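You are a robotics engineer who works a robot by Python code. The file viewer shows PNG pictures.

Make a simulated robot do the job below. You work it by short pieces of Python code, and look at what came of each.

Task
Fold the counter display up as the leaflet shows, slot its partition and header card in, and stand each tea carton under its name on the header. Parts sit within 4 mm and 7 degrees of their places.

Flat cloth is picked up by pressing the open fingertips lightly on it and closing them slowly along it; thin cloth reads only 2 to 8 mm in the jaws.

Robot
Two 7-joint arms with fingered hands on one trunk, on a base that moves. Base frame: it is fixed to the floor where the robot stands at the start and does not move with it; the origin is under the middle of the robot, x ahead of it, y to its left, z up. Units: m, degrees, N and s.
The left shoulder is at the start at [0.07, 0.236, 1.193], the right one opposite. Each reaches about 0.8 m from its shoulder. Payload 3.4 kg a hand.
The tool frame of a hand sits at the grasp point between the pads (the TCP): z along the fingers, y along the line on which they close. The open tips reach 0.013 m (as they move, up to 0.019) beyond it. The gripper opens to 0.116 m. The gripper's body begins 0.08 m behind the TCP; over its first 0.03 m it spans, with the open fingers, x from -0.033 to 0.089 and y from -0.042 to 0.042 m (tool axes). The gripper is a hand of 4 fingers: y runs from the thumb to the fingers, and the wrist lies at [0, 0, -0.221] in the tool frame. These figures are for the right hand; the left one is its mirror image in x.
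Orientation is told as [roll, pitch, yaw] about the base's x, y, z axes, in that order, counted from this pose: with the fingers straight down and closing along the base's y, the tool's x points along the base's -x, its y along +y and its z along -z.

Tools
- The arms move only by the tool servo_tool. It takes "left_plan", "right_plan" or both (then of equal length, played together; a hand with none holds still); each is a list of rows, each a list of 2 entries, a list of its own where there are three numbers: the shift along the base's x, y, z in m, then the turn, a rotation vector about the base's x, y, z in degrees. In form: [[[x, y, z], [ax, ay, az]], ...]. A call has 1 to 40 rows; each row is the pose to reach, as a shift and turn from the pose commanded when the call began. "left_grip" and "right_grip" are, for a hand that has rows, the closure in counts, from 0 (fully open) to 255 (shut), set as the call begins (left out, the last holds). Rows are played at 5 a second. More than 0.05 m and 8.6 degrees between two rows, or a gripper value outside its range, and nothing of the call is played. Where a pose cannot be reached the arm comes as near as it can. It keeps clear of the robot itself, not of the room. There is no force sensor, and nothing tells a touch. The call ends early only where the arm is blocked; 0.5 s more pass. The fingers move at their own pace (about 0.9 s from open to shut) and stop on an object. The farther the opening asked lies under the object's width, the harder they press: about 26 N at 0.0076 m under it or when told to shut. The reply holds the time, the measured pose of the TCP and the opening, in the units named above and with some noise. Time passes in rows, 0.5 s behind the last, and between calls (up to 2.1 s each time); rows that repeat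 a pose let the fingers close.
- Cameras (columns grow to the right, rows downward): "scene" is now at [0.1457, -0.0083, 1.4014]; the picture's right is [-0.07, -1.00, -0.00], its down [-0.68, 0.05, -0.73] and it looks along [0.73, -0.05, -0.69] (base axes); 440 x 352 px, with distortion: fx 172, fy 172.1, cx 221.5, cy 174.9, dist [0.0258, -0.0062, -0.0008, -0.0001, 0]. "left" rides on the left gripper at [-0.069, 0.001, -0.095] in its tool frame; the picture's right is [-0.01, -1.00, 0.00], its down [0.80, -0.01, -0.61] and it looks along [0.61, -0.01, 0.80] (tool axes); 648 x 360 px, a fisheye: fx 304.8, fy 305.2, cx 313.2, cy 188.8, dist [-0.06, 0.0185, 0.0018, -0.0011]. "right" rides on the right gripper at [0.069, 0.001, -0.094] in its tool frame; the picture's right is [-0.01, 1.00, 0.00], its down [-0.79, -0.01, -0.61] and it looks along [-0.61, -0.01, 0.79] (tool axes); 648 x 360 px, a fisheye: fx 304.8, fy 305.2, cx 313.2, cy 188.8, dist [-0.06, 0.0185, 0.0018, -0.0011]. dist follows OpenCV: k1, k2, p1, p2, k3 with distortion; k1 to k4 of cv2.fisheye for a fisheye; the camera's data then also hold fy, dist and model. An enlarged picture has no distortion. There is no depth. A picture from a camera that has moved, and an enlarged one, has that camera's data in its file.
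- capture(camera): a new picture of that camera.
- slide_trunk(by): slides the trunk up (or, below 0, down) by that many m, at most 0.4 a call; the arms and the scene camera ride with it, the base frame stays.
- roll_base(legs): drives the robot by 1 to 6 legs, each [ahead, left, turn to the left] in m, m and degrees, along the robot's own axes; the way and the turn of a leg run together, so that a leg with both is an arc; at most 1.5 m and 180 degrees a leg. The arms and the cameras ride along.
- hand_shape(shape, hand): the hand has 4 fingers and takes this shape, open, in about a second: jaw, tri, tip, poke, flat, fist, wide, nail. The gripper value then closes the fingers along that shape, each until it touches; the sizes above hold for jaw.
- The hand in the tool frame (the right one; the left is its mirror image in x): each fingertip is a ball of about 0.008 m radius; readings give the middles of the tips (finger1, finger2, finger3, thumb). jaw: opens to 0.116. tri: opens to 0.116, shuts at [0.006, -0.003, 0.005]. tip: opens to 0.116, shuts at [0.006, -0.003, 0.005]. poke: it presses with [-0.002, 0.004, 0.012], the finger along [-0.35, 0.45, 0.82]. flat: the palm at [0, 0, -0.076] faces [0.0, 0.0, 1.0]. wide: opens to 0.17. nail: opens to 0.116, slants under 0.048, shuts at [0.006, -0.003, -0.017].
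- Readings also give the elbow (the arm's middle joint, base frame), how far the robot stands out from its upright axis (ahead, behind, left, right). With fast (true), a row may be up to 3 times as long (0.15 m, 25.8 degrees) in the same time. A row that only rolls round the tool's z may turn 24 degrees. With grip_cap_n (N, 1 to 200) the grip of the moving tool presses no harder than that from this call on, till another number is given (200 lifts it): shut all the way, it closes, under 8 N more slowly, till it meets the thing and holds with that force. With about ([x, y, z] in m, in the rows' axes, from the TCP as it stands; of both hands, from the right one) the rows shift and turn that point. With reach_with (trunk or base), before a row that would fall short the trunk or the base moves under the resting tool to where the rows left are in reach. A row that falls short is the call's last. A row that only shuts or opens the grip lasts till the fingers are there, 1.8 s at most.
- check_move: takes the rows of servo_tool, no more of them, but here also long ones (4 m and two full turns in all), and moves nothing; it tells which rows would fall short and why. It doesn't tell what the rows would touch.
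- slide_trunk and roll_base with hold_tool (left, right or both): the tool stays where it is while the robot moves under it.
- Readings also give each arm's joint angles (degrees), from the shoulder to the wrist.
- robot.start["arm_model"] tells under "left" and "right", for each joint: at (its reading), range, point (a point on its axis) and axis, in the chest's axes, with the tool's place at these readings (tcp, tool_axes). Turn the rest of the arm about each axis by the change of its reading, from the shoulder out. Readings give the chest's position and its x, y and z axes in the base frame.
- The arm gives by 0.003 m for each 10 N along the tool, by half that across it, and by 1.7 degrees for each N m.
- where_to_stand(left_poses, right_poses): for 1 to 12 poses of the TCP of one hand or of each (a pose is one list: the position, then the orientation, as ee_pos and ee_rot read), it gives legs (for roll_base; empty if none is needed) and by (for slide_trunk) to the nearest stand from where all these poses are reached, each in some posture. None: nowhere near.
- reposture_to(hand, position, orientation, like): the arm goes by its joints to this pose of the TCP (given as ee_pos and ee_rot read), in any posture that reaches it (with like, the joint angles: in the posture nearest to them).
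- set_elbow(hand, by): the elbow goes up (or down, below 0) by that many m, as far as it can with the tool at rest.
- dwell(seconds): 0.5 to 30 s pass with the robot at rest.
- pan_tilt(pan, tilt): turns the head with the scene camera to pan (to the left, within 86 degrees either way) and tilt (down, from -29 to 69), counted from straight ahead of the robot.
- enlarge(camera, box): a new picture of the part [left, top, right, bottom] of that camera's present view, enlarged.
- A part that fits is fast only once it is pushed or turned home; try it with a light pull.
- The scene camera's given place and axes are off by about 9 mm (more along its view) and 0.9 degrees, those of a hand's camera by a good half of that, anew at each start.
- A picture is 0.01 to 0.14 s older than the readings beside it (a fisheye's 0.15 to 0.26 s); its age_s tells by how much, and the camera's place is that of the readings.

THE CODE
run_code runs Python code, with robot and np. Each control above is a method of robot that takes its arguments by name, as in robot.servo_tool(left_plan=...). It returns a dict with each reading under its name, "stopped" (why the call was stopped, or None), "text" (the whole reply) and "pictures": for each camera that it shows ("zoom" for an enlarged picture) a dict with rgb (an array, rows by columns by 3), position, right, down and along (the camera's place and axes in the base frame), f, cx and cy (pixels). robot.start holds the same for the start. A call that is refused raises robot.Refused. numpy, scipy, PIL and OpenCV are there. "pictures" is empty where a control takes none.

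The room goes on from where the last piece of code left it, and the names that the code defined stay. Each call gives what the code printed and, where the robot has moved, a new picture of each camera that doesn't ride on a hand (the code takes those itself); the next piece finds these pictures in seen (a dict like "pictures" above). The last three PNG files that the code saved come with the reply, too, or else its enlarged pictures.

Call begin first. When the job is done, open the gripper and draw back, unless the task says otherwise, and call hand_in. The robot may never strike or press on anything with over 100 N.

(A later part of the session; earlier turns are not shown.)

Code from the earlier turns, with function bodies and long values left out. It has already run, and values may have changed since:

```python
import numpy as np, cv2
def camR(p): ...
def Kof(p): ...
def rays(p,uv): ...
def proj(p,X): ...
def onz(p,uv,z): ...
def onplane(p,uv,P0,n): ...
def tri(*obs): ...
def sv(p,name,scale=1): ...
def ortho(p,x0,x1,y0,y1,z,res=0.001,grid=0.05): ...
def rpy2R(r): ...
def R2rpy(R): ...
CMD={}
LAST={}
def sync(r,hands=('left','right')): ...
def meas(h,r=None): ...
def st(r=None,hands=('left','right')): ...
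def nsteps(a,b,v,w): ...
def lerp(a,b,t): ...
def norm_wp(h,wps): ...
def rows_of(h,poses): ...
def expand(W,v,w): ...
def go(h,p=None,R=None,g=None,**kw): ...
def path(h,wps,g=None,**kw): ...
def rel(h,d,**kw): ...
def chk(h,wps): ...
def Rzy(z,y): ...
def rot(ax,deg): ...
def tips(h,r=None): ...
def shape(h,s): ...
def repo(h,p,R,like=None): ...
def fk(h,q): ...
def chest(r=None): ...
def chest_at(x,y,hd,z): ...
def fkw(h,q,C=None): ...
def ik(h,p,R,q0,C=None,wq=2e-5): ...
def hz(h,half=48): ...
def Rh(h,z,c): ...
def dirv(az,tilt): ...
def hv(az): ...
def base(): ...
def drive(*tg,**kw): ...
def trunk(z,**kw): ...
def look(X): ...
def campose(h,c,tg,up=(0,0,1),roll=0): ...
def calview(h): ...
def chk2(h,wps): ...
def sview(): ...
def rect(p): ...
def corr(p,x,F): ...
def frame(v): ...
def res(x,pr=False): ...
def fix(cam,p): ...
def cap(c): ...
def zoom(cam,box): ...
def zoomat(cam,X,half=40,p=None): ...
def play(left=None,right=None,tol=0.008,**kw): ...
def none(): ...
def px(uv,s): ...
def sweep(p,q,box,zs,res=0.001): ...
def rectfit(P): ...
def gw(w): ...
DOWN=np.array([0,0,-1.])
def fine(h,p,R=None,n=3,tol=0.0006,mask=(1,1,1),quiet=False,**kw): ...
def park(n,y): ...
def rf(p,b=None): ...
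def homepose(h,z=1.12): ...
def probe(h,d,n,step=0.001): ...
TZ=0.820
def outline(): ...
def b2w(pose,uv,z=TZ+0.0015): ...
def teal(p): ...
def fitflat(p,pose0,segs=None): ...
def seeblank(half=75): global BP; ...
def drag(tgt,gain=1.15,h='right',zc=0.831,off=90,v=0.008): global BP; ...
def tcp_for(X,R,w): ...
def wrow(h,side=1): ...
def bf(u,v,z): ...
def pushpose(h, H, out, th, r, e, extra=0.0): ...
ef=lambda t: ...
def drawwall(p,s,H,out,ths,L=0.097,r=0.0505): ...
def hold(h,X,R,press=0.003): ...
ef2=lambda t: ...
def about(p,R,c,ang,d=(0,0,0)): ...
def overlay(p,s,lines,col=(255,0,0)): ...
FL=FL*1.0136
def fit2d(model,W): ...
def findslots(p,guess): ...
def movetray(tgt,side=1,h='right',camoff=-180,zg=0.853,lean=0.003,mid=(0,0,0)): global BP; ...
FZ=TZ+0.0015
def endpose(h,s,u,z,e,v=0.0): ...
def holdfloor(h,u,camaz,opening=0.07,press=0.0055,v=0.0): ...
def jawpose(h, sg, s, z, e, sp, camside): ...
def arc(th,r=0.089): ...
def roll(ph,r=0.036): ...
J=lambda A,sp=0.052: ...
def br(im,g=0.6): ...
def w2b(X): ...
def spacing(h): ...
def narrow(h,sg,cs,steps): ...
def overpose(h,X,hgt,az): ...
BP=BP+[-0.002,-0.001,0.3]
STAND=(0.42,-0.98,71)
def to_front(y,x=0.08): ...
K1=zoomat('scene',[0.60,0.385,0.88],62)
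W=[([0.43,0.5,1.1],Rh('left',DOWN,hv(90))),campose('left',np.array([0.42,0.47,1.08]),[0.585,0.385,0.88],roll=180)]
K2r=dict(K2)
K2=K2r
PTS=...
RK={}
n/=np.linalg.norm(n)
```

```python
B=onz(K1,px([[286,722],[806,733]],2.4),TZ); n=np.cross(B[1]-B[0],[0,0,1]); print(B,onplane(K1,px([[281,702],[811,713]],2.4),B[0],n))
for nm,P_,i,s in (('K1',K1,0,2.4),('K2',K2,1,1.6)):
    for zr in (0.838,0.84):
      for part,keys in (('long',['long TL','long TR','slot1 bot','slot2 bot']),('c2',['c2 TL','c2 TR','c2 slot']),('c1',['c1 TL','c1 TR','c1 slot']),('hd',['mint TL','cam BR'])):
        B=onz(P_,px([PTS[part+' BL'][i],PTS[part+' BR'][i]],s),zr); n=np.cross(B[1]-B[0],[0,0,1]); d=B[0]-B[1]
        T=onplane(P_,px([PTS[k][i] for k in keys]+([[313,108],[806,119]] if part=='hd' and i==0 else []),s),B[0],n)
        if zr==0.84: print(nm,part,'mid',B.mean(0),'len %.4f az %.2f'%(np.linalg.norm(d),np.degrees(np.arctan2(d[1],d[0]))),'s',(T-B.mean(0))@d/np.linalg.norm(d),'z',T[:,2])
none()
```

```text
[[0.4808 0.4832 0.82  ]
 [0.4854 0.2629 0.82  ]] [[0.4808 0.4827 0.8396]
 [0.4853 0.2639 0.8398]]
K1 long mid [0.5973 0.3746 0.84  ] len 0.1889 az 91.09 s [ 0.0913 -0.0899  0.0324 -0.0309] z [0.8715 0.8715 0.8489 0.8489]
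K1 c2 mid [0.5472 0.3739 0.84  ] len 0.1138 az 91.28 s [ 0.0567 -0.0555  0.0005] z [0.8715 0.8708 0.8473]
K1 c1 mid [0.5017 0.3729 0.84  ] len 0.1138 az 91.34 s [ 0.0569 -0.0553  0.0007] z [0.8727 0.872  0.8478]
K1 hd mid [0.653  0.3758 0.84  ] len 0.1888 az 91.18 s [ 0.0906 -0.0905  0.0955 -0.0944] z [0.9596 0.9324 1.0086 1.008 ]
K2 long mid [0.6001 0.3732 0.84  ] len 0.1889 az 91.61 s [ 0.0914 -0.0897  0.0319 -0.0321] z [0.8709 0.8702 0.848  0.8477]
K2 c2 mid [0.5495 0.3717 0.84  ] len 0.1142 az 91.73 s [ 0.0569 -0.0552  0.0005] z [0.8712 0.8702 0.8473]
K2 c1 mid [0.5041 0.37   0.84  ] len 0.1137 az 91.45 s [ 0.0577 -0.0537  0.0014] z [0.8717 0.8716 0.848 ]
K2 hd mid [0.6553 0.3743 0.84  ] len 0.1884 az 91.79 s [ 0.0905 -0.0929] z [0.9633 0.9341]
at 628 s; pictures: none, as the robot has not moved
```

```python
go('left',[0.42,0.53,1.10],Rh('left',DOWN,hv(90)),quiet=True)
drive((0.07,0.30,0))
LS=np.array([0.599,0.3738]); LA=91.3
dL=hv(LA)
Rls=Rh('left',dirv(LA+180,24),dL)
Gl=np.array([*LS,0.8585])+dL*0.0375-Rls@np.array([0,0,0.004])
W=[(Gl+[-0.06,0.03,0.17],Rls),(Gl+[-0.004,0.0,0.12],Rls),(Gl+[-0.001,0,0.04],Rls)]
assert chk2('left',W+[(Gl,Rls)])
path('left',W[:1],g=gw(0.016),quiet=True,cap_n=15); path('left',W[1:2],v=0.015,hold=1)
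def rackview(h,c,d,z=0.871,L=0.094,half=110):
    Zs=zoomat(h,[c[0],c[1],z],half); return Zs,overlay(Zs,1,[np.array([[*(c+d[:2]*s),z] for s in np.linspace(-L,L,7)]),tips(h)])
Zs,im=rackview('left',LS,dL); sv(im,'a.png'); sv(cap('left'),'b.png')
```

```text
base [0.0683, 0.3051, 0.0] chest [0.0731, 0.3002, 1.2079] None
4 every row is in reach
left [0.5932 0.4138 0.982 ] [0.1, 24.0, 91.3] w 0.0145 err mm [-0.9  0.9 -0.2] deg [-0.   0.1 -0. ] q [ 100   42 -108   90  -64   62   41] elb [0.36 0.7  1.24]
at 635 s; pictures: scene, a.png, b.png
```

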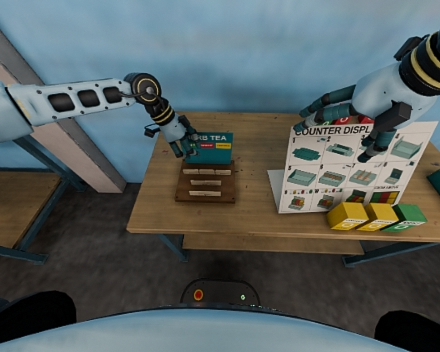

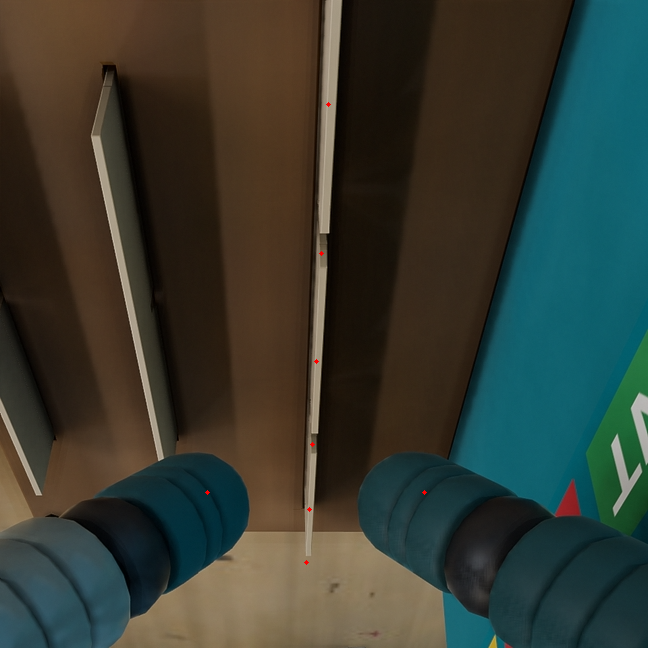

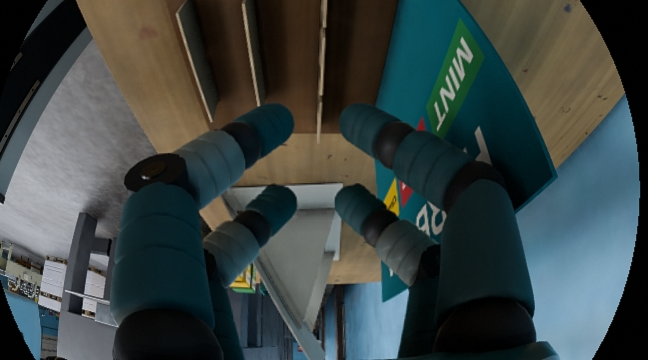

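```python
path('left',[(Gl+[0,0,0.04],Rls),(Gl+[0.001,0,0.0],Rls)],v=0.01,hold=2)
print(tips('left'))
a=cap('left')
r=go('left',g=255,cap_n=15,hold=4); print(r['left_fingertips'])
look([0.6,0.38,0.87]); Zs=zoomat('scene',[0.6,0.39,0.88],42)
sv(np.hstack([a['rgb'][:,50:600],cv2.resize(Zs['rgb'],(451,360))]),'a.png',1.2)
```

```text
left [0.5969 0.4139 0.8633] [-0.1, 24.0, 91.4] w 0.0146 err mm [-2.2  1.   1.1] deg [ 0.  -0.1  0.1] q [  88   37 -112   81  -66   51   34] elb [0.37 0.68 1.19]
[[0.58   0.4288 0.8507]
 [0.5818 0.3942 0.8677]
 [0.6125 0.3945 0.8662]
 [0.6126 0.4296 0.8507]]
left [0.5982 0.4158 0.8645] [0.0, 24.0, 91.4] w 0.0 err mm [-0.9  2.9  2.3] deg [0.  0.  0.1] q [  88   37 -112   81  -67   51   34] elb [0.37 0.68 1.19]
[[-0.0187, 0.0059, 0.0046], [0.0198, 0.0067, 0.0044], [0.0191, -0.0057, 0.0035], [-0.0191, -0.0055, 0.0042]]
at 641 s; pictures: scene, a.png
```

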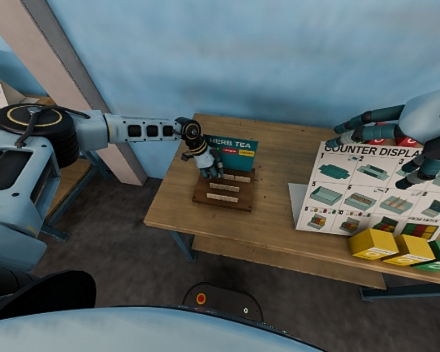

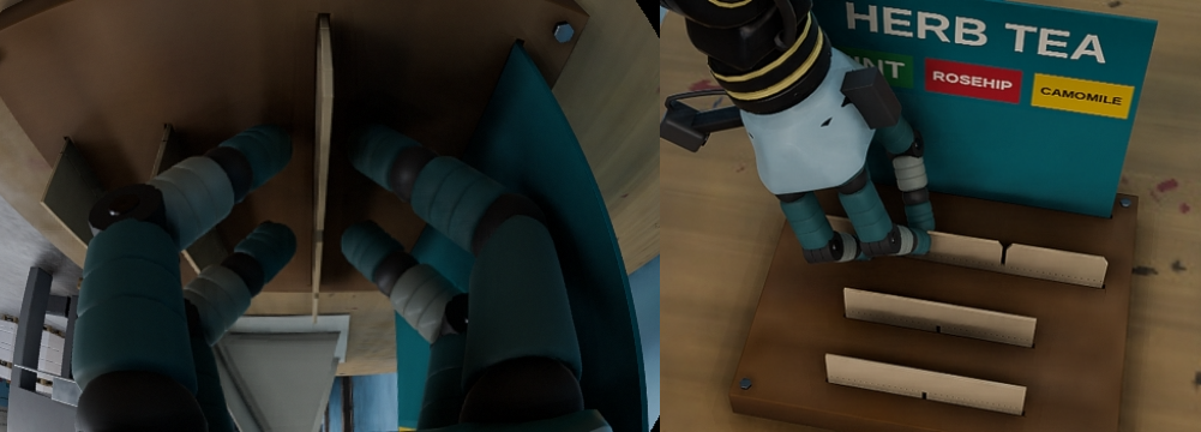

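```python
GL0=meas('left')
rel('left',[0,0,0.03],v=0.004,quiet=True)
path('left',[(CMD['left'][0]+[-0.01,0,0.03],None),(CMD['left'][0]+[-0.10,0.03,0.11],None)],v=0.015,hold=2); print(LAST['r']['left_fingertips'])
p,R=meas('left'); look(p); Zs=zoomat('scene',p+[0,-0.035,-0.01],50); HS1=(Zs,meas('left'))
sv(Zs,'a.png',2.2); sv(cap('left'),'b.png')
```

```text
left [0.4973 0.4439 1.0024] [-0.1, 24.0, 91.4] w 0.0 err mm [-1.8  1.   0.2] deg [ 0.  -0.1  0.1] q [ 108   60 -112  117  -70   61   51] elb [0.29 0.76 1.25]
[[-0.0193, 0.006, 0.0041], [0.0197, 0.0057, 0.0034], [0.0191, -0.0057, 0.0035], [-0.0191, -0.0055, 0.0042]]
at 647 s; pictures: scene, a.png, b.png
```

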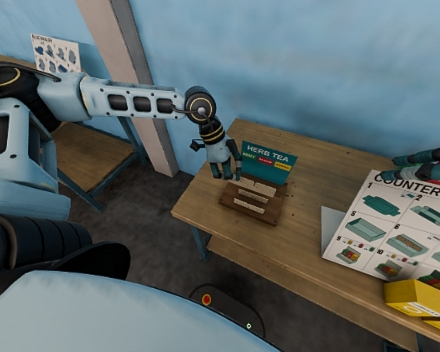

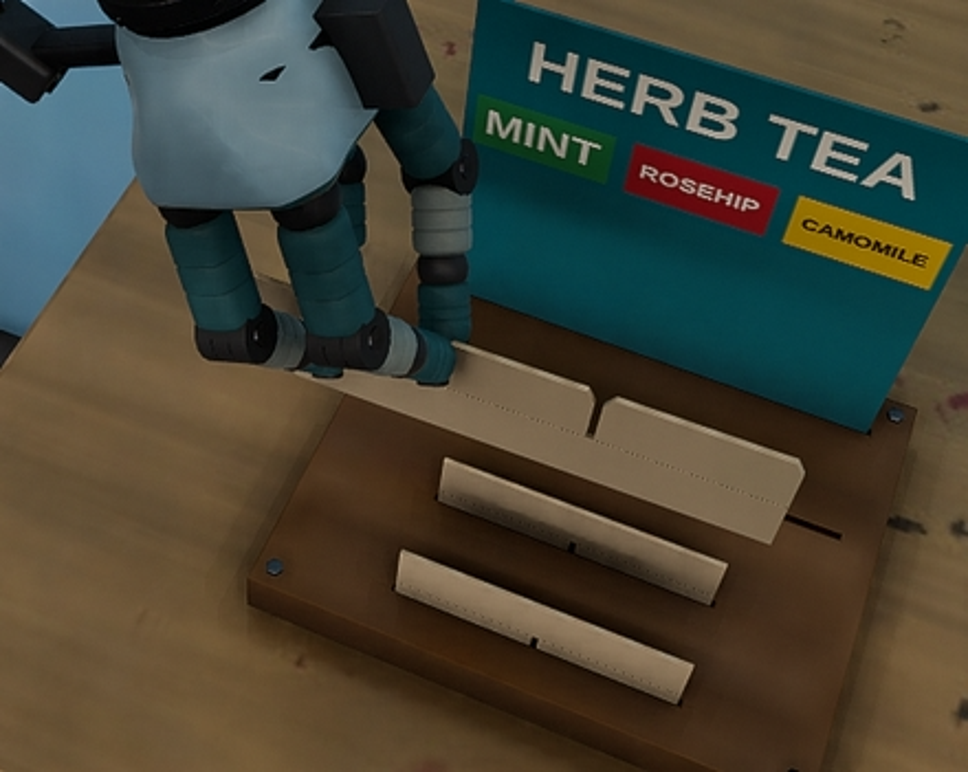

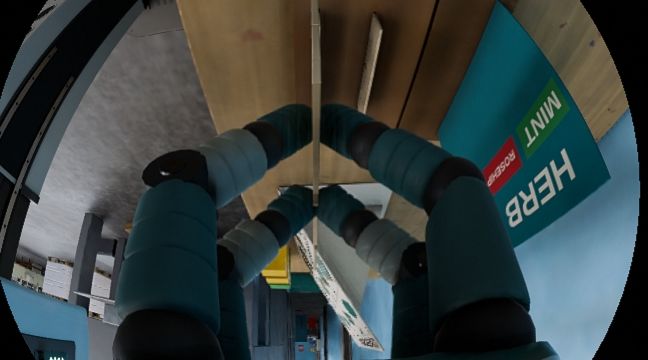

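```python
def inhand(Zs,pose,pts,s,dy=0.0):
    p,R=pose; X=np.atleast_2d(onplane(Zs,px(pts,s),p+R[:,1]*dy,R[:,1])); return X,(X-p)@R
X,T=inhand(*HS1,[[771,544],[804,472],[798,459],[591,437],[587,384],[296,373],[455,343]],2.2)
print(X-HS1[1][0]); print(T)
go('left',[0.42,0.56,1.05],quiet=True)
C1c=np.array([0.503,0.3715]); dC=hv(91.4)
Rc=Rh('right',DOWN,-dC)
Gc=np.array([*C1c,0.8665])
W=[([0.44,0.22,1.12],Rh('right',DOWN,hv(-60))),(Gc+[0,0,0.10],Rc),(Gc+[0,0,0.04],Rc)]
assert chk2('right',W+[(Gc,Rc)])
path('right',W[:2],g=gw(0.016),quiet=True); path('right',W[2:],v=0.015,hold=2)
Zs,im=rackview('right',C1c,dC,L=0.057,half=170); sv(im,'a.png')
```

```text
[[ 0.0034 -0.1327 -0.0377]
 [ 0.0033 -0.1324  0.003 ]
 [ 0.0032 -0.1294  0.0079]
 [ 0.0018 -0.0713 -0.0166]
 [ 0.0016 -0.0661  0.0082]
 [-0.0006  0.0274 -0.0394]
 [ 0.0006 -0.0246  0.0056]]
[[ 0.106   0.      0.0884]
 [ 0.1222 -0.      0.0511]
 [ 0.1215 -0.      0.0454]
 [ 0.0585  0.      0.0442]
 [ 0.0637 -0.      0.0193]
 [-0.0411  0.      0.0249]
 [ 0.0248  0.      0.0049]]
5 every row is in reach
right [0.5015 0.3742 0.9082] [-0.2, 0.2, 91.5] w 0.0165 err mm [-1.5  2.7  1.7] deg [-0.2 -0.2  0.1] q [  91    0 -105   80  -87   75   77] elb [0.41 0.09 1.21]
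at 654 s; pictures: scene, a.png
```

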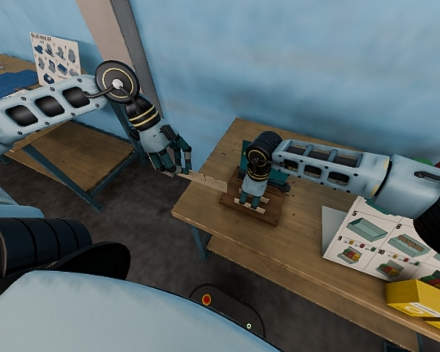

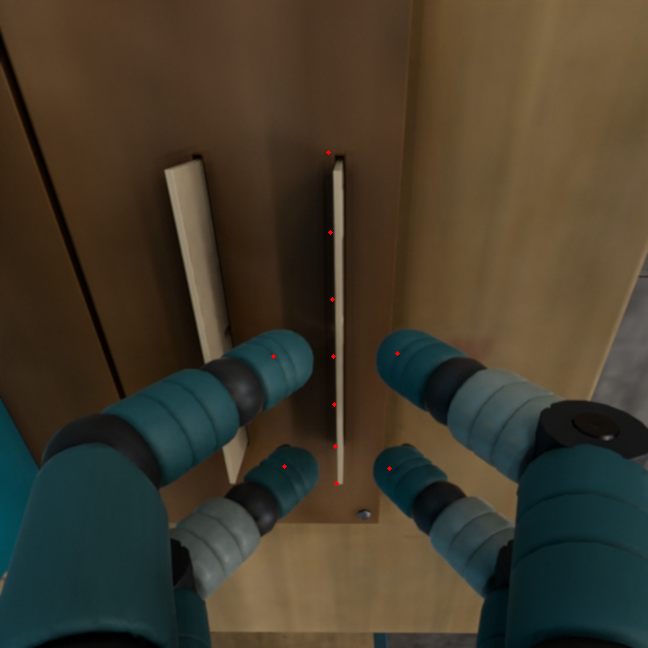

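```python
path('right',[(Gc+[0.001,-0.001,0.0],Rc)],v=0.008,hold=2)
r=go('right',g=255,cap_n=15,hold=4); print(r['right_fingertips'])
rel('right',[0,0,0.03],v=0.004,quiet=True)
path('right',[(CMD['right'][0]+[0,0,0.03],None),([0.46,0.27,1.05],None)],v=0.015,hold=2); print(LAST['r']['right_fingertips'])
p,R=meas('right'); look(p); Zs=zoomat('scene',p+[0,0,-0.01],42); HS2=(Zs,meas('right'))
sv(np.hstack([cv2.resize(Zs['rgb'],None,fx=1.6,fy=1.6,interpolation=cv2.INTER_CUBIC)[:540],cv2.resize(cap('right')['rgb'][:,200:450],None,fx=1.5,fy=1.5)]),'a.png')
```

```text
right [0.5015 0.3727 0.868 ] [-0.2, 0.2, 91.6] w 0.0165 err mm [-2.5  2.2  1.5] deg [-0.2 -0.2  0.2] q [  87   -1 -108   77  -89   72   76] elb [0.41 0.1  1.18]
right [0.5016 0.3724 0.8678] [-0.2, 0.2, 91.6] w 0.0002 err mm [-2.4  1.9  1.3] deg [-0.2 -0.2  0.2] q [  87   -1 -108   77  -89   72   76] elb [0.41 0.1  1.18]
[[0.0191, 0.0067, 0.0054], [-0.0191, 0.0057, 0.0038], [-0.0189, -0.0054, 0.0038], [0.0178, -0.0063, 0.0038]]
right [0.4575 0.2708 1.0514] [-0.2, 0.2, 91.5] w 0.0002 err mm [-2.5  0.8  1.4] deg [-0.2 -0.2  0.1] q [106  25 -95 109 -76  87  81] elb [ 0.39 -0.03  1.29]
[[0.0191, 0.0067, 0.0054], [-0.0191, 0.0057, 0.0038], [-0.0189, -0.0054, 0.0038], [0.0178, -0.0063, 0.0038]]
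at 665 s; pictures: scene, a.png
```

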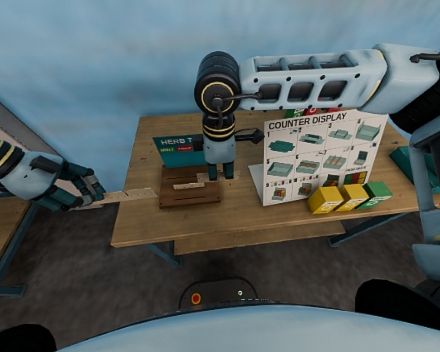

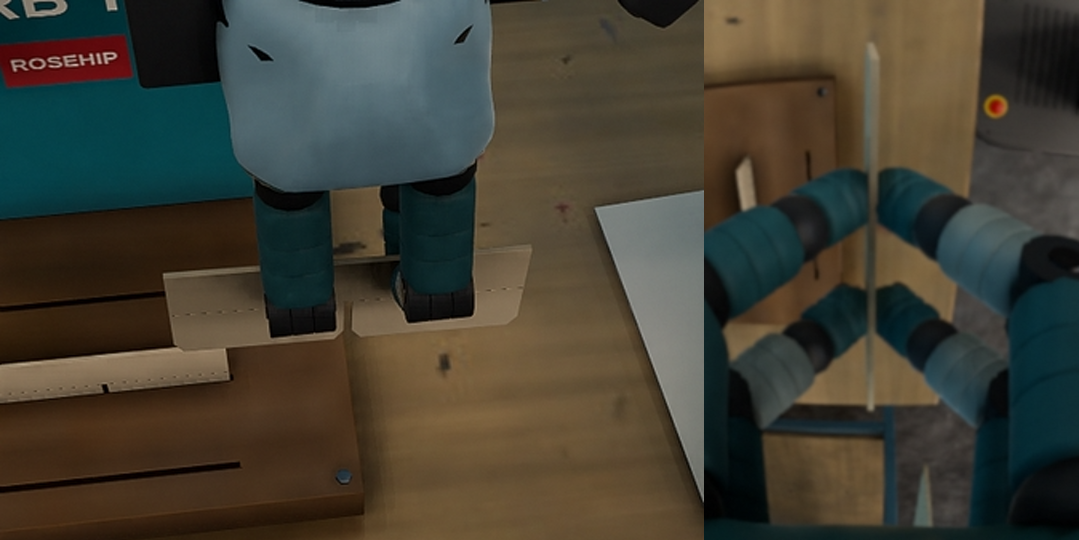

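```python
X,T=inhand(*HS2,[[164,275],[532,247],[348,302],[183,351],[506,324]],1.6); print(T)
play(left=[(rf([0.38,0.27,1.08]),None)],right=[(rf([0.38,-0.2,1.08]),None)],quiet=True)
def to_stand(S=None):
    S=S or STAND; b=base()
    drive((0.0,b[1],0),*([(0.0,-0.3,0)] if b[1]>0 else []),(0.0,-0.95,0),(0.10,-1.0,60),S)
to_stand((0.47,-0.985,78)); st()
look([0.54,-0.565,0.83])
Z=zoomat('scene',bf(0,0,0.84),40); sv(overlay(Z,2.2,[b2w(BP,FL,FZ+0.051)]),'a.png')
```

```text
[[-0.057   0.     -0.0032]
 [ 0.0556 -0.      0.0021]
 [-0.0017 -0.      0.0217]
 [-0.0557 -0.      0.0399]
 [ 0.051  -0.      0.0448]]
base [0.4459, -1.0172, 76.9] chest [0.4479, -1.0154, 1.2131] None
left [ 0.2652 -0.586   1.0816] [0.0, 23.9, 168.3] w 0.0 err mm [0. 0. 0.] deg [0. 0. 0.] q [ 116   87 -103  120  -63   86   36] elb [-0.02 -0.79  1.23]
right [ 0.7234 -0.6958  1.0823] [-0.1, 0.1, 168.5] w 0.0002 err mm [0. 0. 0.] deg [0. 0. 0.] q [109  60 -93 125 -74  96  64] elb [ 0.94 -0.91  1.27]
at 681 s; pictures: scene, a.png
```

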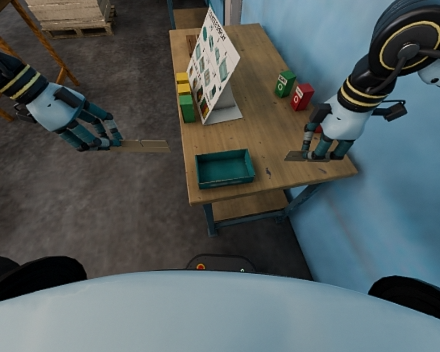

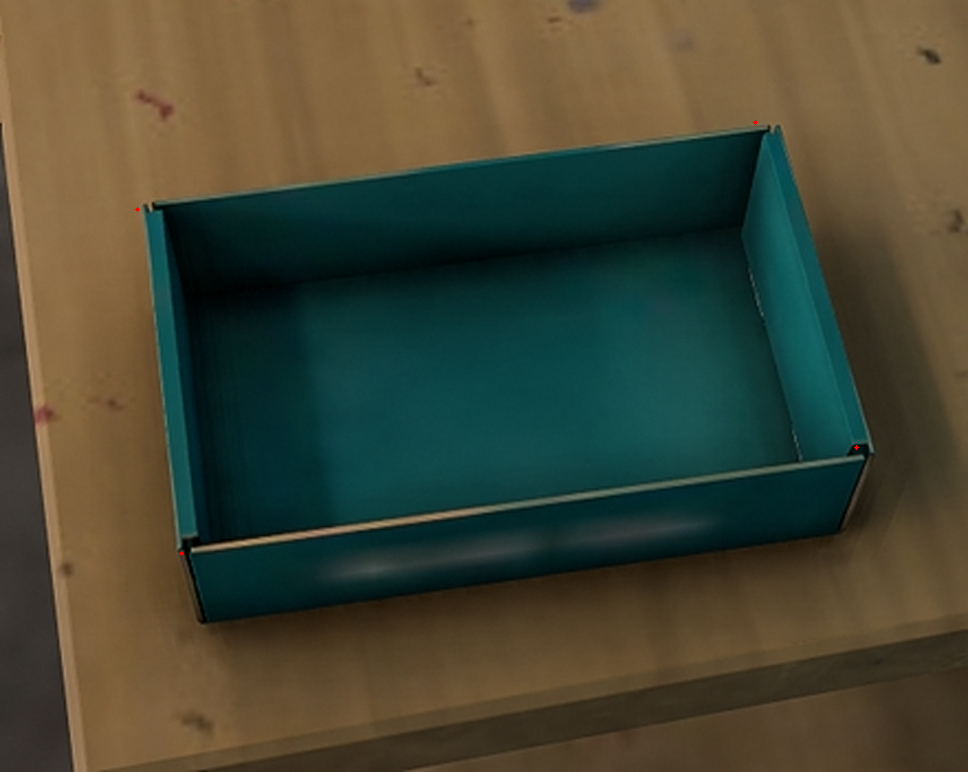

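```python
TOP=np.array([[0.0978,0.0603],[0.0978,-0.0603],[-0.0978,-0.0603],[-0.0978,0.0603]])
BP=fit2d(TOP,onz(Z,px([[192,549],[155,205],[769,127],[863,457]],2.2),FZ+0.0505)); BP[2]%=360
def longpose(u,v,zb,yaw=0.0):
    az=BP[2]-180+yaw; R=Rh('left',dirv(az,24),-hv(az)); return bf(u,v,FZ+zb+0.0385)-hv(az)*0.0386,R
W=[longpose(0.03,0.002,0.14),longpose(0,0.002,0.062)]
assert chk2('left',W+[longpose(0,0.002,0.0)])
path('left',W,v=0.02,hold=2); fine('left',*W[-1],n=1)
def longmodel():
    p,R=meas('left'); R0_=Rh('left',dirv(0,24),[-1,0,0]); Q=R@R0_.T
    return p+np.array([[0.0386+a,0,b-0.0385] for a,b in ((-0.094,0),(0.094,0),(0.094,0.041),(-0.094,0.041),(0.0322,0.0225),(-0.0322,0.0225))])@Q.T
Z=zoomat('scene',bf(0,0,0.87),42); sv(overlay(Z,2.2,[b2w(BP,TOP,FZ+0.0505),longmodel()]),'a.png')
Zl=zoomat('left',bf(-0.02,0,0.87),160); sv(overlay(Zl,1,[b2w(BP,TOP,FZ+0.0505),longmodel(),b2w(BP,[[0.0945,0],[-0.0945,0]],FZ+0.051)]),'b.png')
```

```text
fit [ 0.5435 -0.566 ] 178.8828240665756 res mm 0.4
4 every row is in reach
left [ 0.5042 -0.568   0.9229] [0.0, 24.0, 178.8] w 0.0 err mm [-0.7 -0.8  0.9] deg [-0.   0.  -0.1] q [  96   40 -113  109  -87   47   78] elb [ 0.14 -0.64  1.23]
fine left [ 0.5029 -0.567   0.9204] [-2.   0.2 -1.6] [-0.   0.  -0.1]
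at 686 s; pictures: scene, a.png, b.png
```

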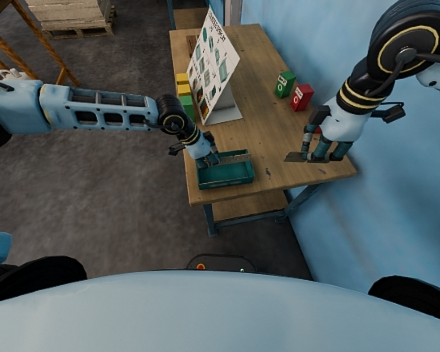

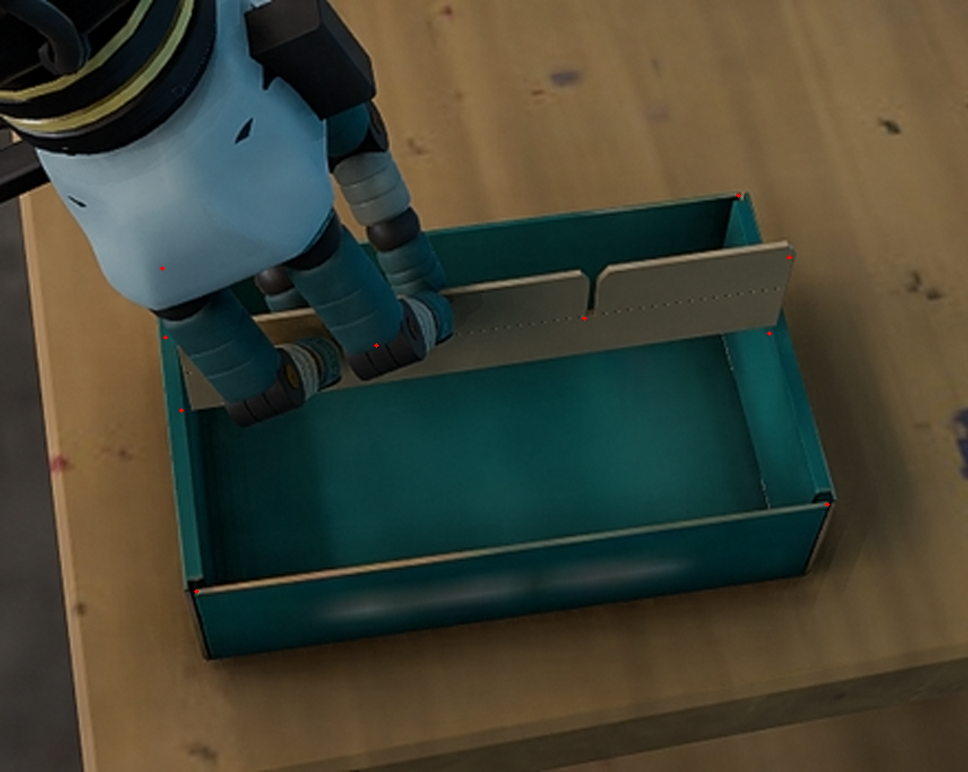

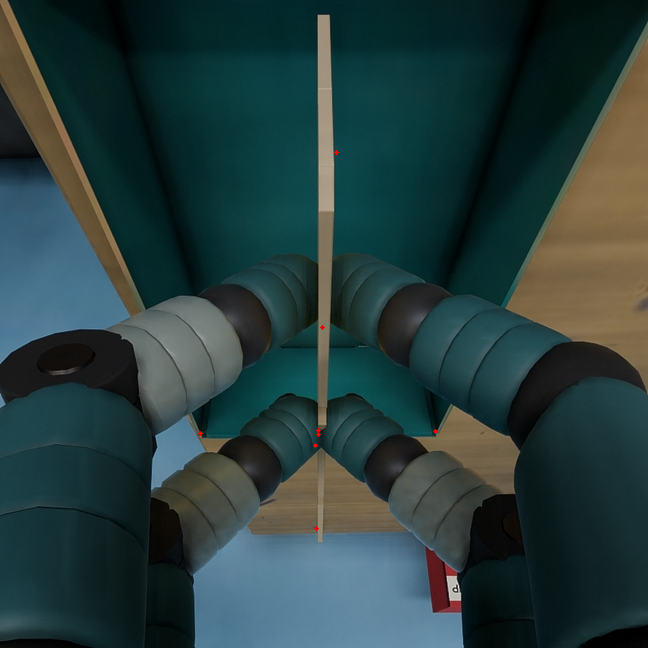

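```python
print(w2b(onz(Z,px([[193,409],[778,326]],2.2),FZ+0.0605)))
print(w2b(onz(Z,px([[202,579],[832,493],[816,493],[741,203],[188,582]],2.2),FZ+0.051)))
print(w2b(onz(Zl,[[324,15]],FZ+0.0605)),w2b(onz(Zl,[[321,542]],FZ+0.103)),w2b(onz(Zl,[[205,435],[437,433]],FZ+0.051)))
print(w2b(longmodel()))
none()
```

```text
[[ 0.0923  0.0022  0.0605]
 [-0.0954 -0.0001  0.0605]]
[[ 0.0957  0.0566  0.051 ]
 [-0.1001  0.0571  0.051 ]
 [-0.0952  0.0564  0.051 ]
 [-0.0978 -0.0567  0.051 ]
 [ 0.1     0.057   0.051 ]]
[[0.0933 0.0023 0.0605]] [[-0.1127 -0.0007  0.103 ]] [[-0.0991  0.0581  0.051 ]
 [-0.0995 -0.0617  0.051 ]]
[[ 0.096   0.0017  0.0604]
 [-0.092   0.002   0.0604]
 [-0.092   0.002   0.1014]
 [ 0.096   0.0017  0.1014]
 [-0.0302  0.0019  0.0829]
 [ 0.0342  0.0018  0.0829]]
at 686 s; pictures: none, as the robot has not moved
```

```python
def nudge(h,du=0,dv=0,dz=0,yaw=0,c=None,**kw):
    p,R=CMD[h]; c=p if c is None else np.array(c); d=rot([0,0,1],BP[2])@np.array([du,dv,dz])
    return go(h,*about(p,R,c,yaw,d),**kw)
nudge('left',0.0018,0.0008,-0.005,-0.8,c=bf(0,0,0.9),v=0.004,hold=1,quiet=True)
nudge('left',0,0,-0.03,v=0.004,hold=2)
Z=zoomat('scene',bf(0,0,0.85),40); sv(overlay(Z,2.2,[b2w(BP,TOP,FZ+0.0505)]),'a.png'); print(w2b(longmodel())[:2])
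```

```text
left [ 0.5033 -0.5661  0.8868] [0.0, 23.8, 178.5] w 0.0 err mm [-0.4  0.6  0.7] deg [0.  0.2 0.3] q [  92   38 -115  106  -90   43   76] elb [ 0.14 -0.64  1.21]
[[ 0.0957  0.0005  0.027 ]
 [-0.0923  0.0018  0.0263]]
at 689 s; pictures: scene, a.png
```

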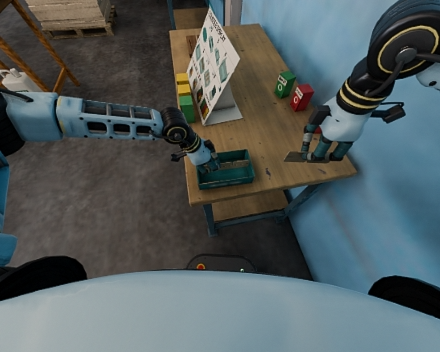

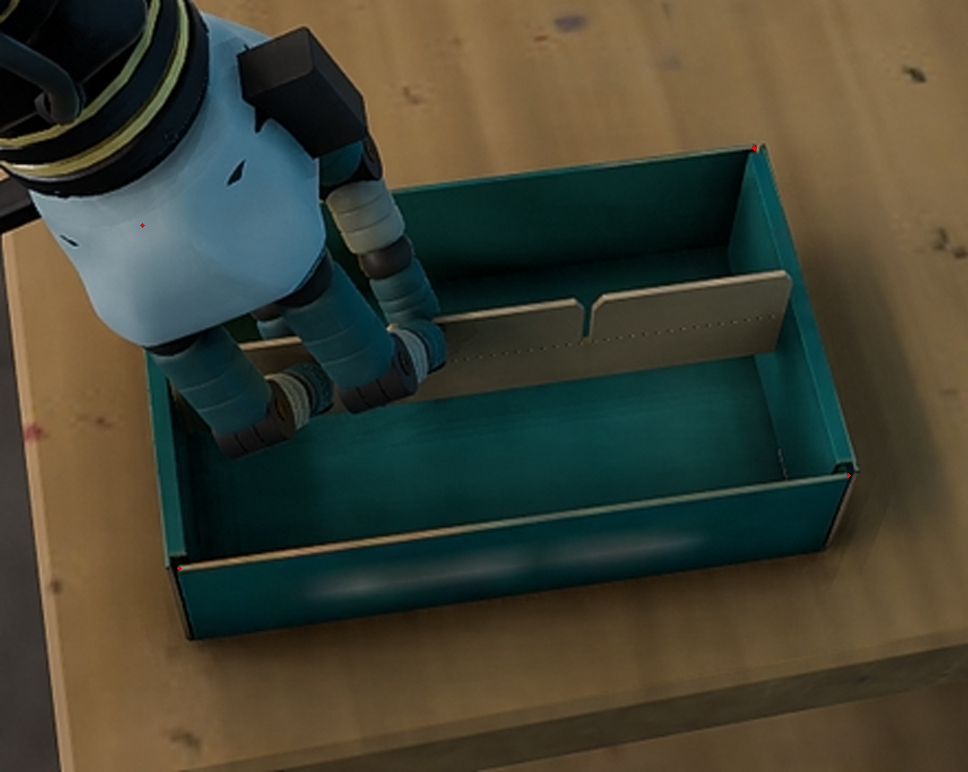

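```python
nudge('left',0,0,-0.022,v=0.004,hold=1,quiet=True)
for i in range(4):
    nudge('left',0,0,-0.0013,hold=1,quiet=True); print(np.round((meas('left')[0]-CMD['left'][0])*1000,1),w2b(longmodel())[:2,2],LAST['r']['left_ee_rot'])
Z=zoomat('scene',bf(-0.035,0,0.85),26); sv(overlay(Z,2.2,[b2w(BP,TOP,FZ+0.0505),b2w(BP,[[-0.094,0.0018],[-0.0322,0.0018],[0,0.0018]],FZ),b2w(BP,[[-0.091,0.0018],[-0.0322,0.0018],[0,0.0018]],FZ+0.0456)]),'a.png')
```

```text
[-2.6 -0.8  0.8] [0.0038 0.0031] [0.0, 23.8, 178.5]
[-2.  -1.1  0. ] [0.0017 0.001 ] [0.0, 23.8, 178.5]
[-1.3 -1.  -0.5] [-0.0001 -0.0008] [0.0, 23.8, 178.5]
[-1.  -1.2  0.3] [-0.0006 -0.0013] [0.0, 23.8, 178.5]
at 693 s; pictures: scene, a.png
```

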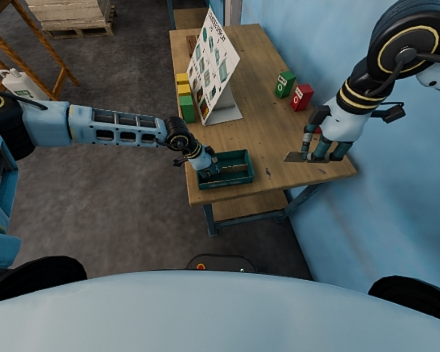

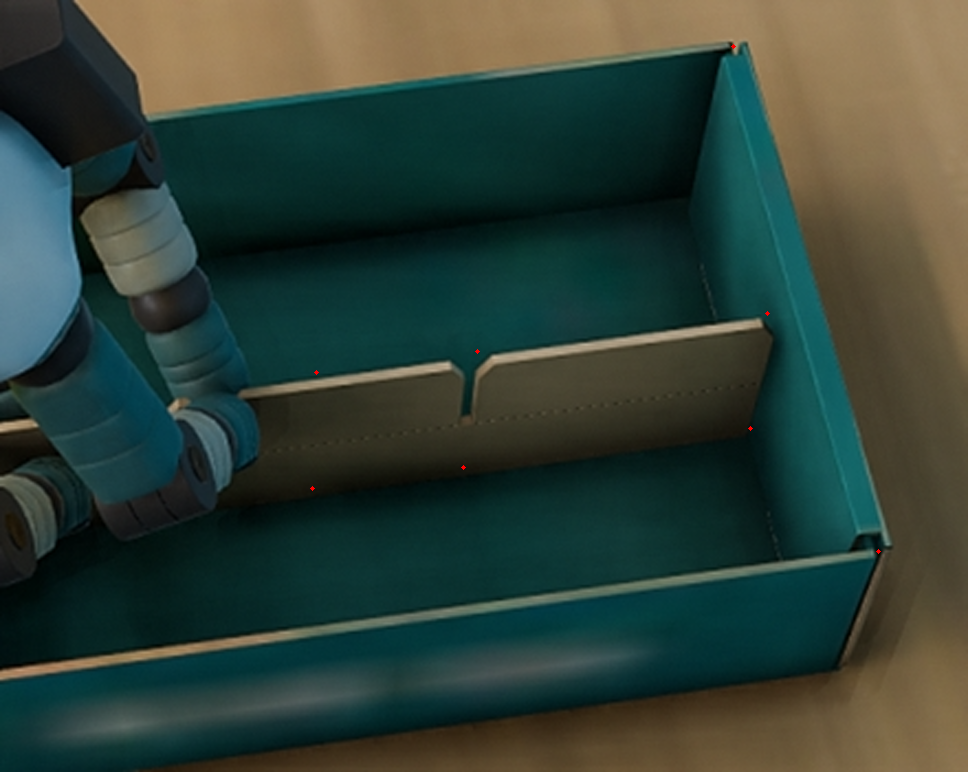

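```python
def crosspose(u,v,zb,h='right'):
    return bf(u,v,FZ+zb+0.042),Rh(h,DOWN,hv(BP[2]-90))
W=[crosspose(-0.10,0.002,0.12),crosspose(-0.031,0.002,0.09),crosspose(-0.031,0.002,0.057)]
assert chk2('right',W+[crosspose(-0.031,0.002,0.0)])
path('right',W[:2],v=0.02,quiet=True); path('right',W[2:],v=0.01,hold=2)
Z=zoomat('scene',bf(-0.03,0,0.87),26); Zl=zoomat('left',bf(-0.031,0,0.885),130); Zr=zoomat('right',bf(-0.031,-0.01,0.87),130)
sv(Z,'a.png',2); sv(np.hstack([Zl['rgb'],Zr['rgb']]),'b.png')
```

```text
6 every row is in reach
right [ 0.5736 -0.5691  0.9184] [0.1, 0.0, -91.0] w 0.0002 err mm [-0.9 -0.5 -2.1] deg [-0.  -0.1  0.1] q [ 86  18 -99  88 -94  80 -31] elb [ 0.81 -0.76  1.2 ]
at 700 s; pictures: scene, a.png, b.png
```

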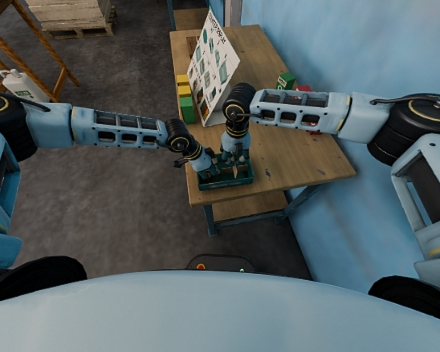

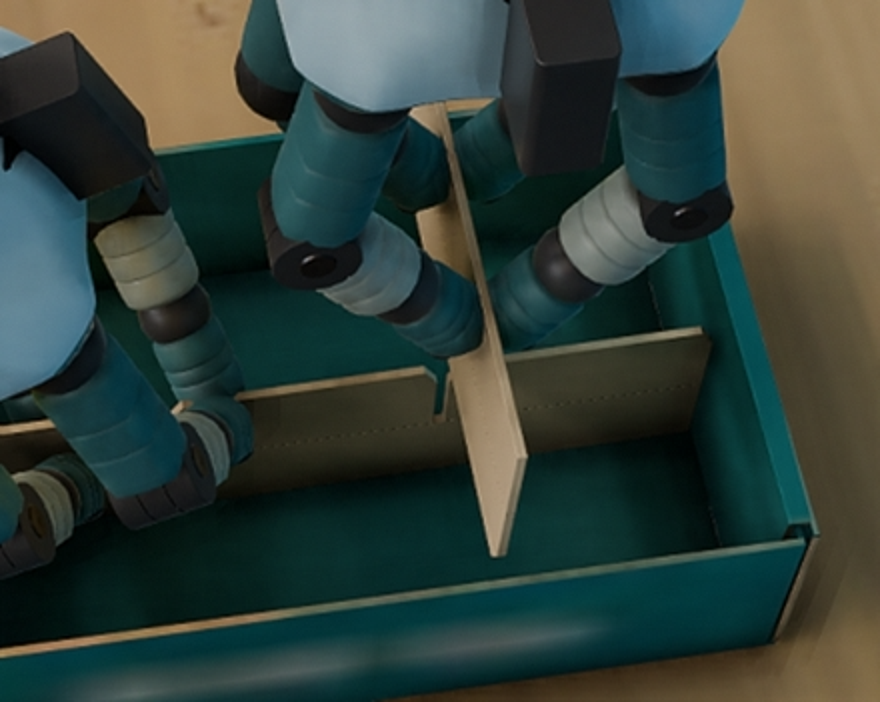

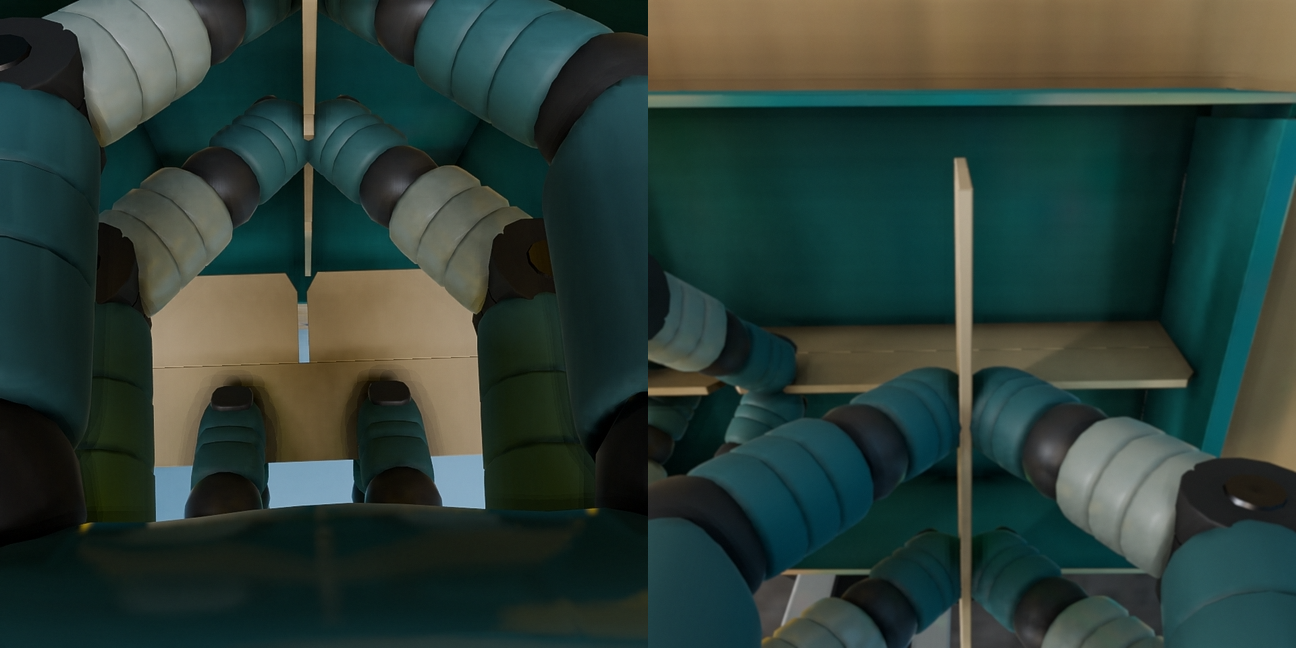

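```python
U_=hv(BP[2]); V_=hv(BP[2]+90)
def onu(Zs,pts,u): return w2b(onplane(Zs,pts,bf(u,0,FZ),U_))
def onv(Zs,pts,v): return w2b(onplane(Zs,pts,bf(0,v,FZ),V_))
def onh(Zs,pts,z): return w2b(onz(Zs,pts,FZ+z))
print(onu(Zl,[[200,276],[417,269],[155,467],[483,455],[303,300],[304,362]],-0.030))
print(onh(Zl,[[308,275],[310,120],[310,5]],0.0456))
print(onh(Zr,[[79,386],[539,384],[200,387]],0.0456),onh(Zr,[[50,98],[550,96],[150,573],[520,571]],0.051))
print(onh(Zr,[[312,159]],0.058),onh(Zr,[[317,191],[318,640]],0.1005))
none()
```

```text
[[-0.03    0.0316  0.0593]
 [-0.03   -0.0276  0.0583]
 [-0.03    0.0394  0.1039]
 [-0.03   -0.0387  0.1027]
 [-0.03    0.0037  0.0661]
 [-0.03    0.0037  0.0814]]
[[-0.0897  0.001   0.0456]
 [ 0.0352  0.0026  0.0456]
 [ 0.0705  0.0033  0.0456]]
[[ 0.0321 -0.0004  0.0456]
 [-0.0865 -0.0006  0.0456]
 [ 0.0009 -0.      0.0456]] [[ 0.0213 -0.062   0.051 ]
 [-0.0744 -0.062   0.051 ]
 [ 0.0227  0.0592  0.051 ]
 [-0.0915  0.0586  0.051 ]]
[[-0.0289 -0.0525  0.058 ]] [[-0.0301 -0.0538  0.1005]
 [-0.0297  0.0354  0.1005]]
at 700 s; pictures: none, as the robot has not moved
```

```python
go('right',None,rot(U_,-1)@CMD['right'][1],quiet=True)
nudge('right',-0.0012,-0.0013,-0.005,v=0.003,hold=1,quiet=True)
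nudge('right',0,0,-0.022,v=0.003,hold=2); st(hands=['left'])
Z=zoomat('scene',bf(-0.03,0,0.86),26); Zl=zoomat('left',bf(-0.031,0,0.865),130)
sv(np.hstack([cv2.resize(Z['rgb'],(626,500)),cv2.resize(Zl['rgb'],(500,500))]),'a.png')
```

```text
right [ 0.5732 -0.5659  0.8926] [-0.3, 1.1, -91.0] w 0.0002 err mm [-2.5  1.4 -0.9] deg [0.1 0.3 0.1] q [  83   18 -100   87  -97   76  -31] elb [ 0.81 -0.76  1.19]
left [ 0.502  -0.5678  0.8591] [-0.1, 24.0, 178.4] w 0.0 err mm [-1.7 -1.1  0.2] deg [ 0.1 -0.   0.3] q [  88   36 -116  103  -92   40   76] elb [ 0.15 -0.64  1.2 ]
at 703 s; pictures: scene, a.png
```

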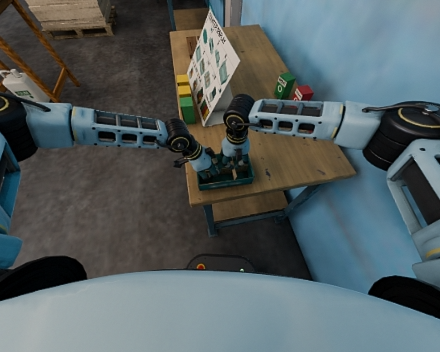

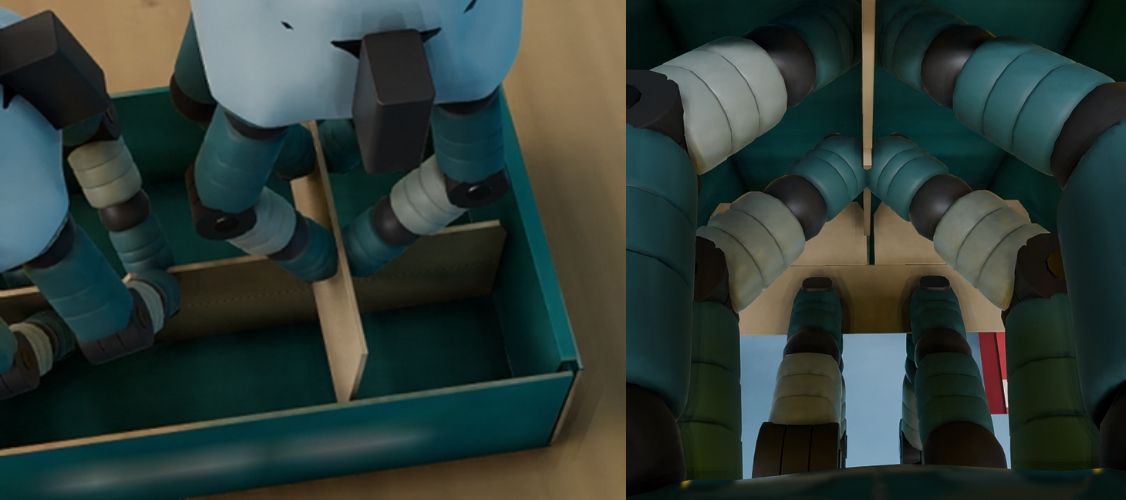

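```python
nudge('right',0,0.0006,-0.012,v=0.003,hold=1)
nudge('right',0,0,-0.012,v=0.003,hold=1)
for i in range(3): nudge('right',0,0,-0.002,hold=1,quiet=True); print(np.round((meas('right')[0]-CMD['right'][0])*1000,1),meas('right')[0][2]-FZ-0.042)
Z=zoomat('scene',bf(-0.03,0,0.85),26); Zl=zoomat('left',bf(-0.031,0,0.855),130)
sv(np.hstack([cv2.resize(Z['rgb'],(626,500)),cv2.resize(Zl['rgb'],(500,500))]),'a.png')
```

```text
right [ 0.5736 -0.5676  0.8803] [-0.3, 1.1, -91.0] w 0.0002 err mm [-2.1  0.3 -1.2] deg [0.1 0.3 0.1] q [  82   17 -101   86  -98   75  -31] elb [ 0.81 -0.76  1.18]
right [ 0.5719 -0.5669  0.8697] [-0.3, 1.1, -91.0] w 0.0002 err mm [-3.8  1.   0.2] deg [0.1 0.3 0.1] q [  81   17 -102   85  -99   74  -31] elb [ 0.8  -0.76  1.17]
[-2.   1.   0.3] 0.004300000000000116
[-2.4  0.2  1.2] 0.0032000000000001264
[-2.1  0.8  1.3] 0.0013000000000001136
at 708 s; pictures: scene, a.png
```

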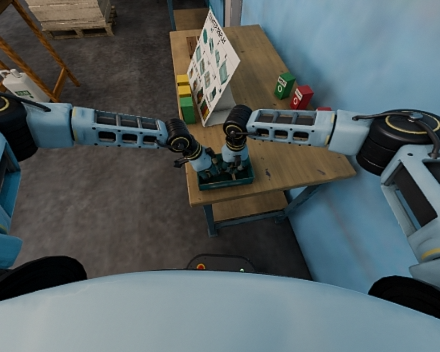

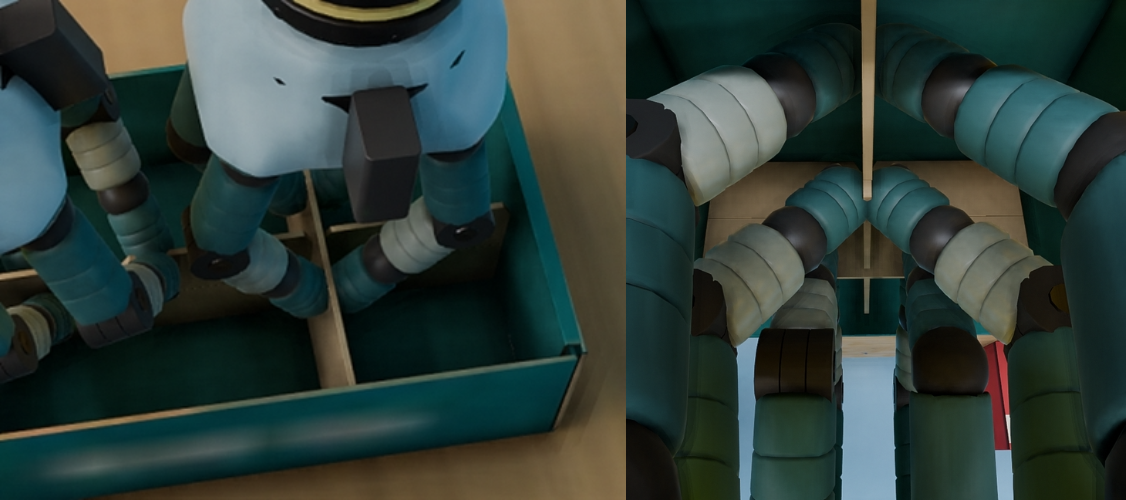

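```python
for i in range(2): nudge('right',0,0,-0.0012,hold=1,quiet=True); print(np.round((meas('right')[0]-CMD['right'][0])*1000,1),meas('right')[0][2]-FZ-0.042)
nudge('right',0,0,0.001,quiet=True)
go('right',g=gw(0.016),hold=3,quiet=True); rel('right',[0,0,0.06],v=0.008,quiet=True)
go('left',g=gw(0.016),hold=3,quiet=True)
go('right',[0.72,-0.60,1.02],quiet=True)
rel('left',[-0.008,0,0.06],v=0.008,quiet=True)
W=[([0.46,-0.57,0.99],Rh('left',DOWN,hv(150))),overpose('left',[0.543,-0.575],0.29,88)]
assert chk2('left',W); path('left',W,g=0,hold=2,quiet=True)
def topview(h='left'):
    Zt=zoomat(h,bf(0,0,0.85),135); return Zt
Zt=topview(); sv(overlay(Zt,1.5,[b2w(BP,TOP,FZ+0.0505)]),'a.png')
```

```text
[-2.2  0.8  2. ] 0.0008000000000000576
[-2.2  1.   2.8] 0.00040000000000010166
3 every row is in reach
at 723 s; pictures: scene, a.png
```

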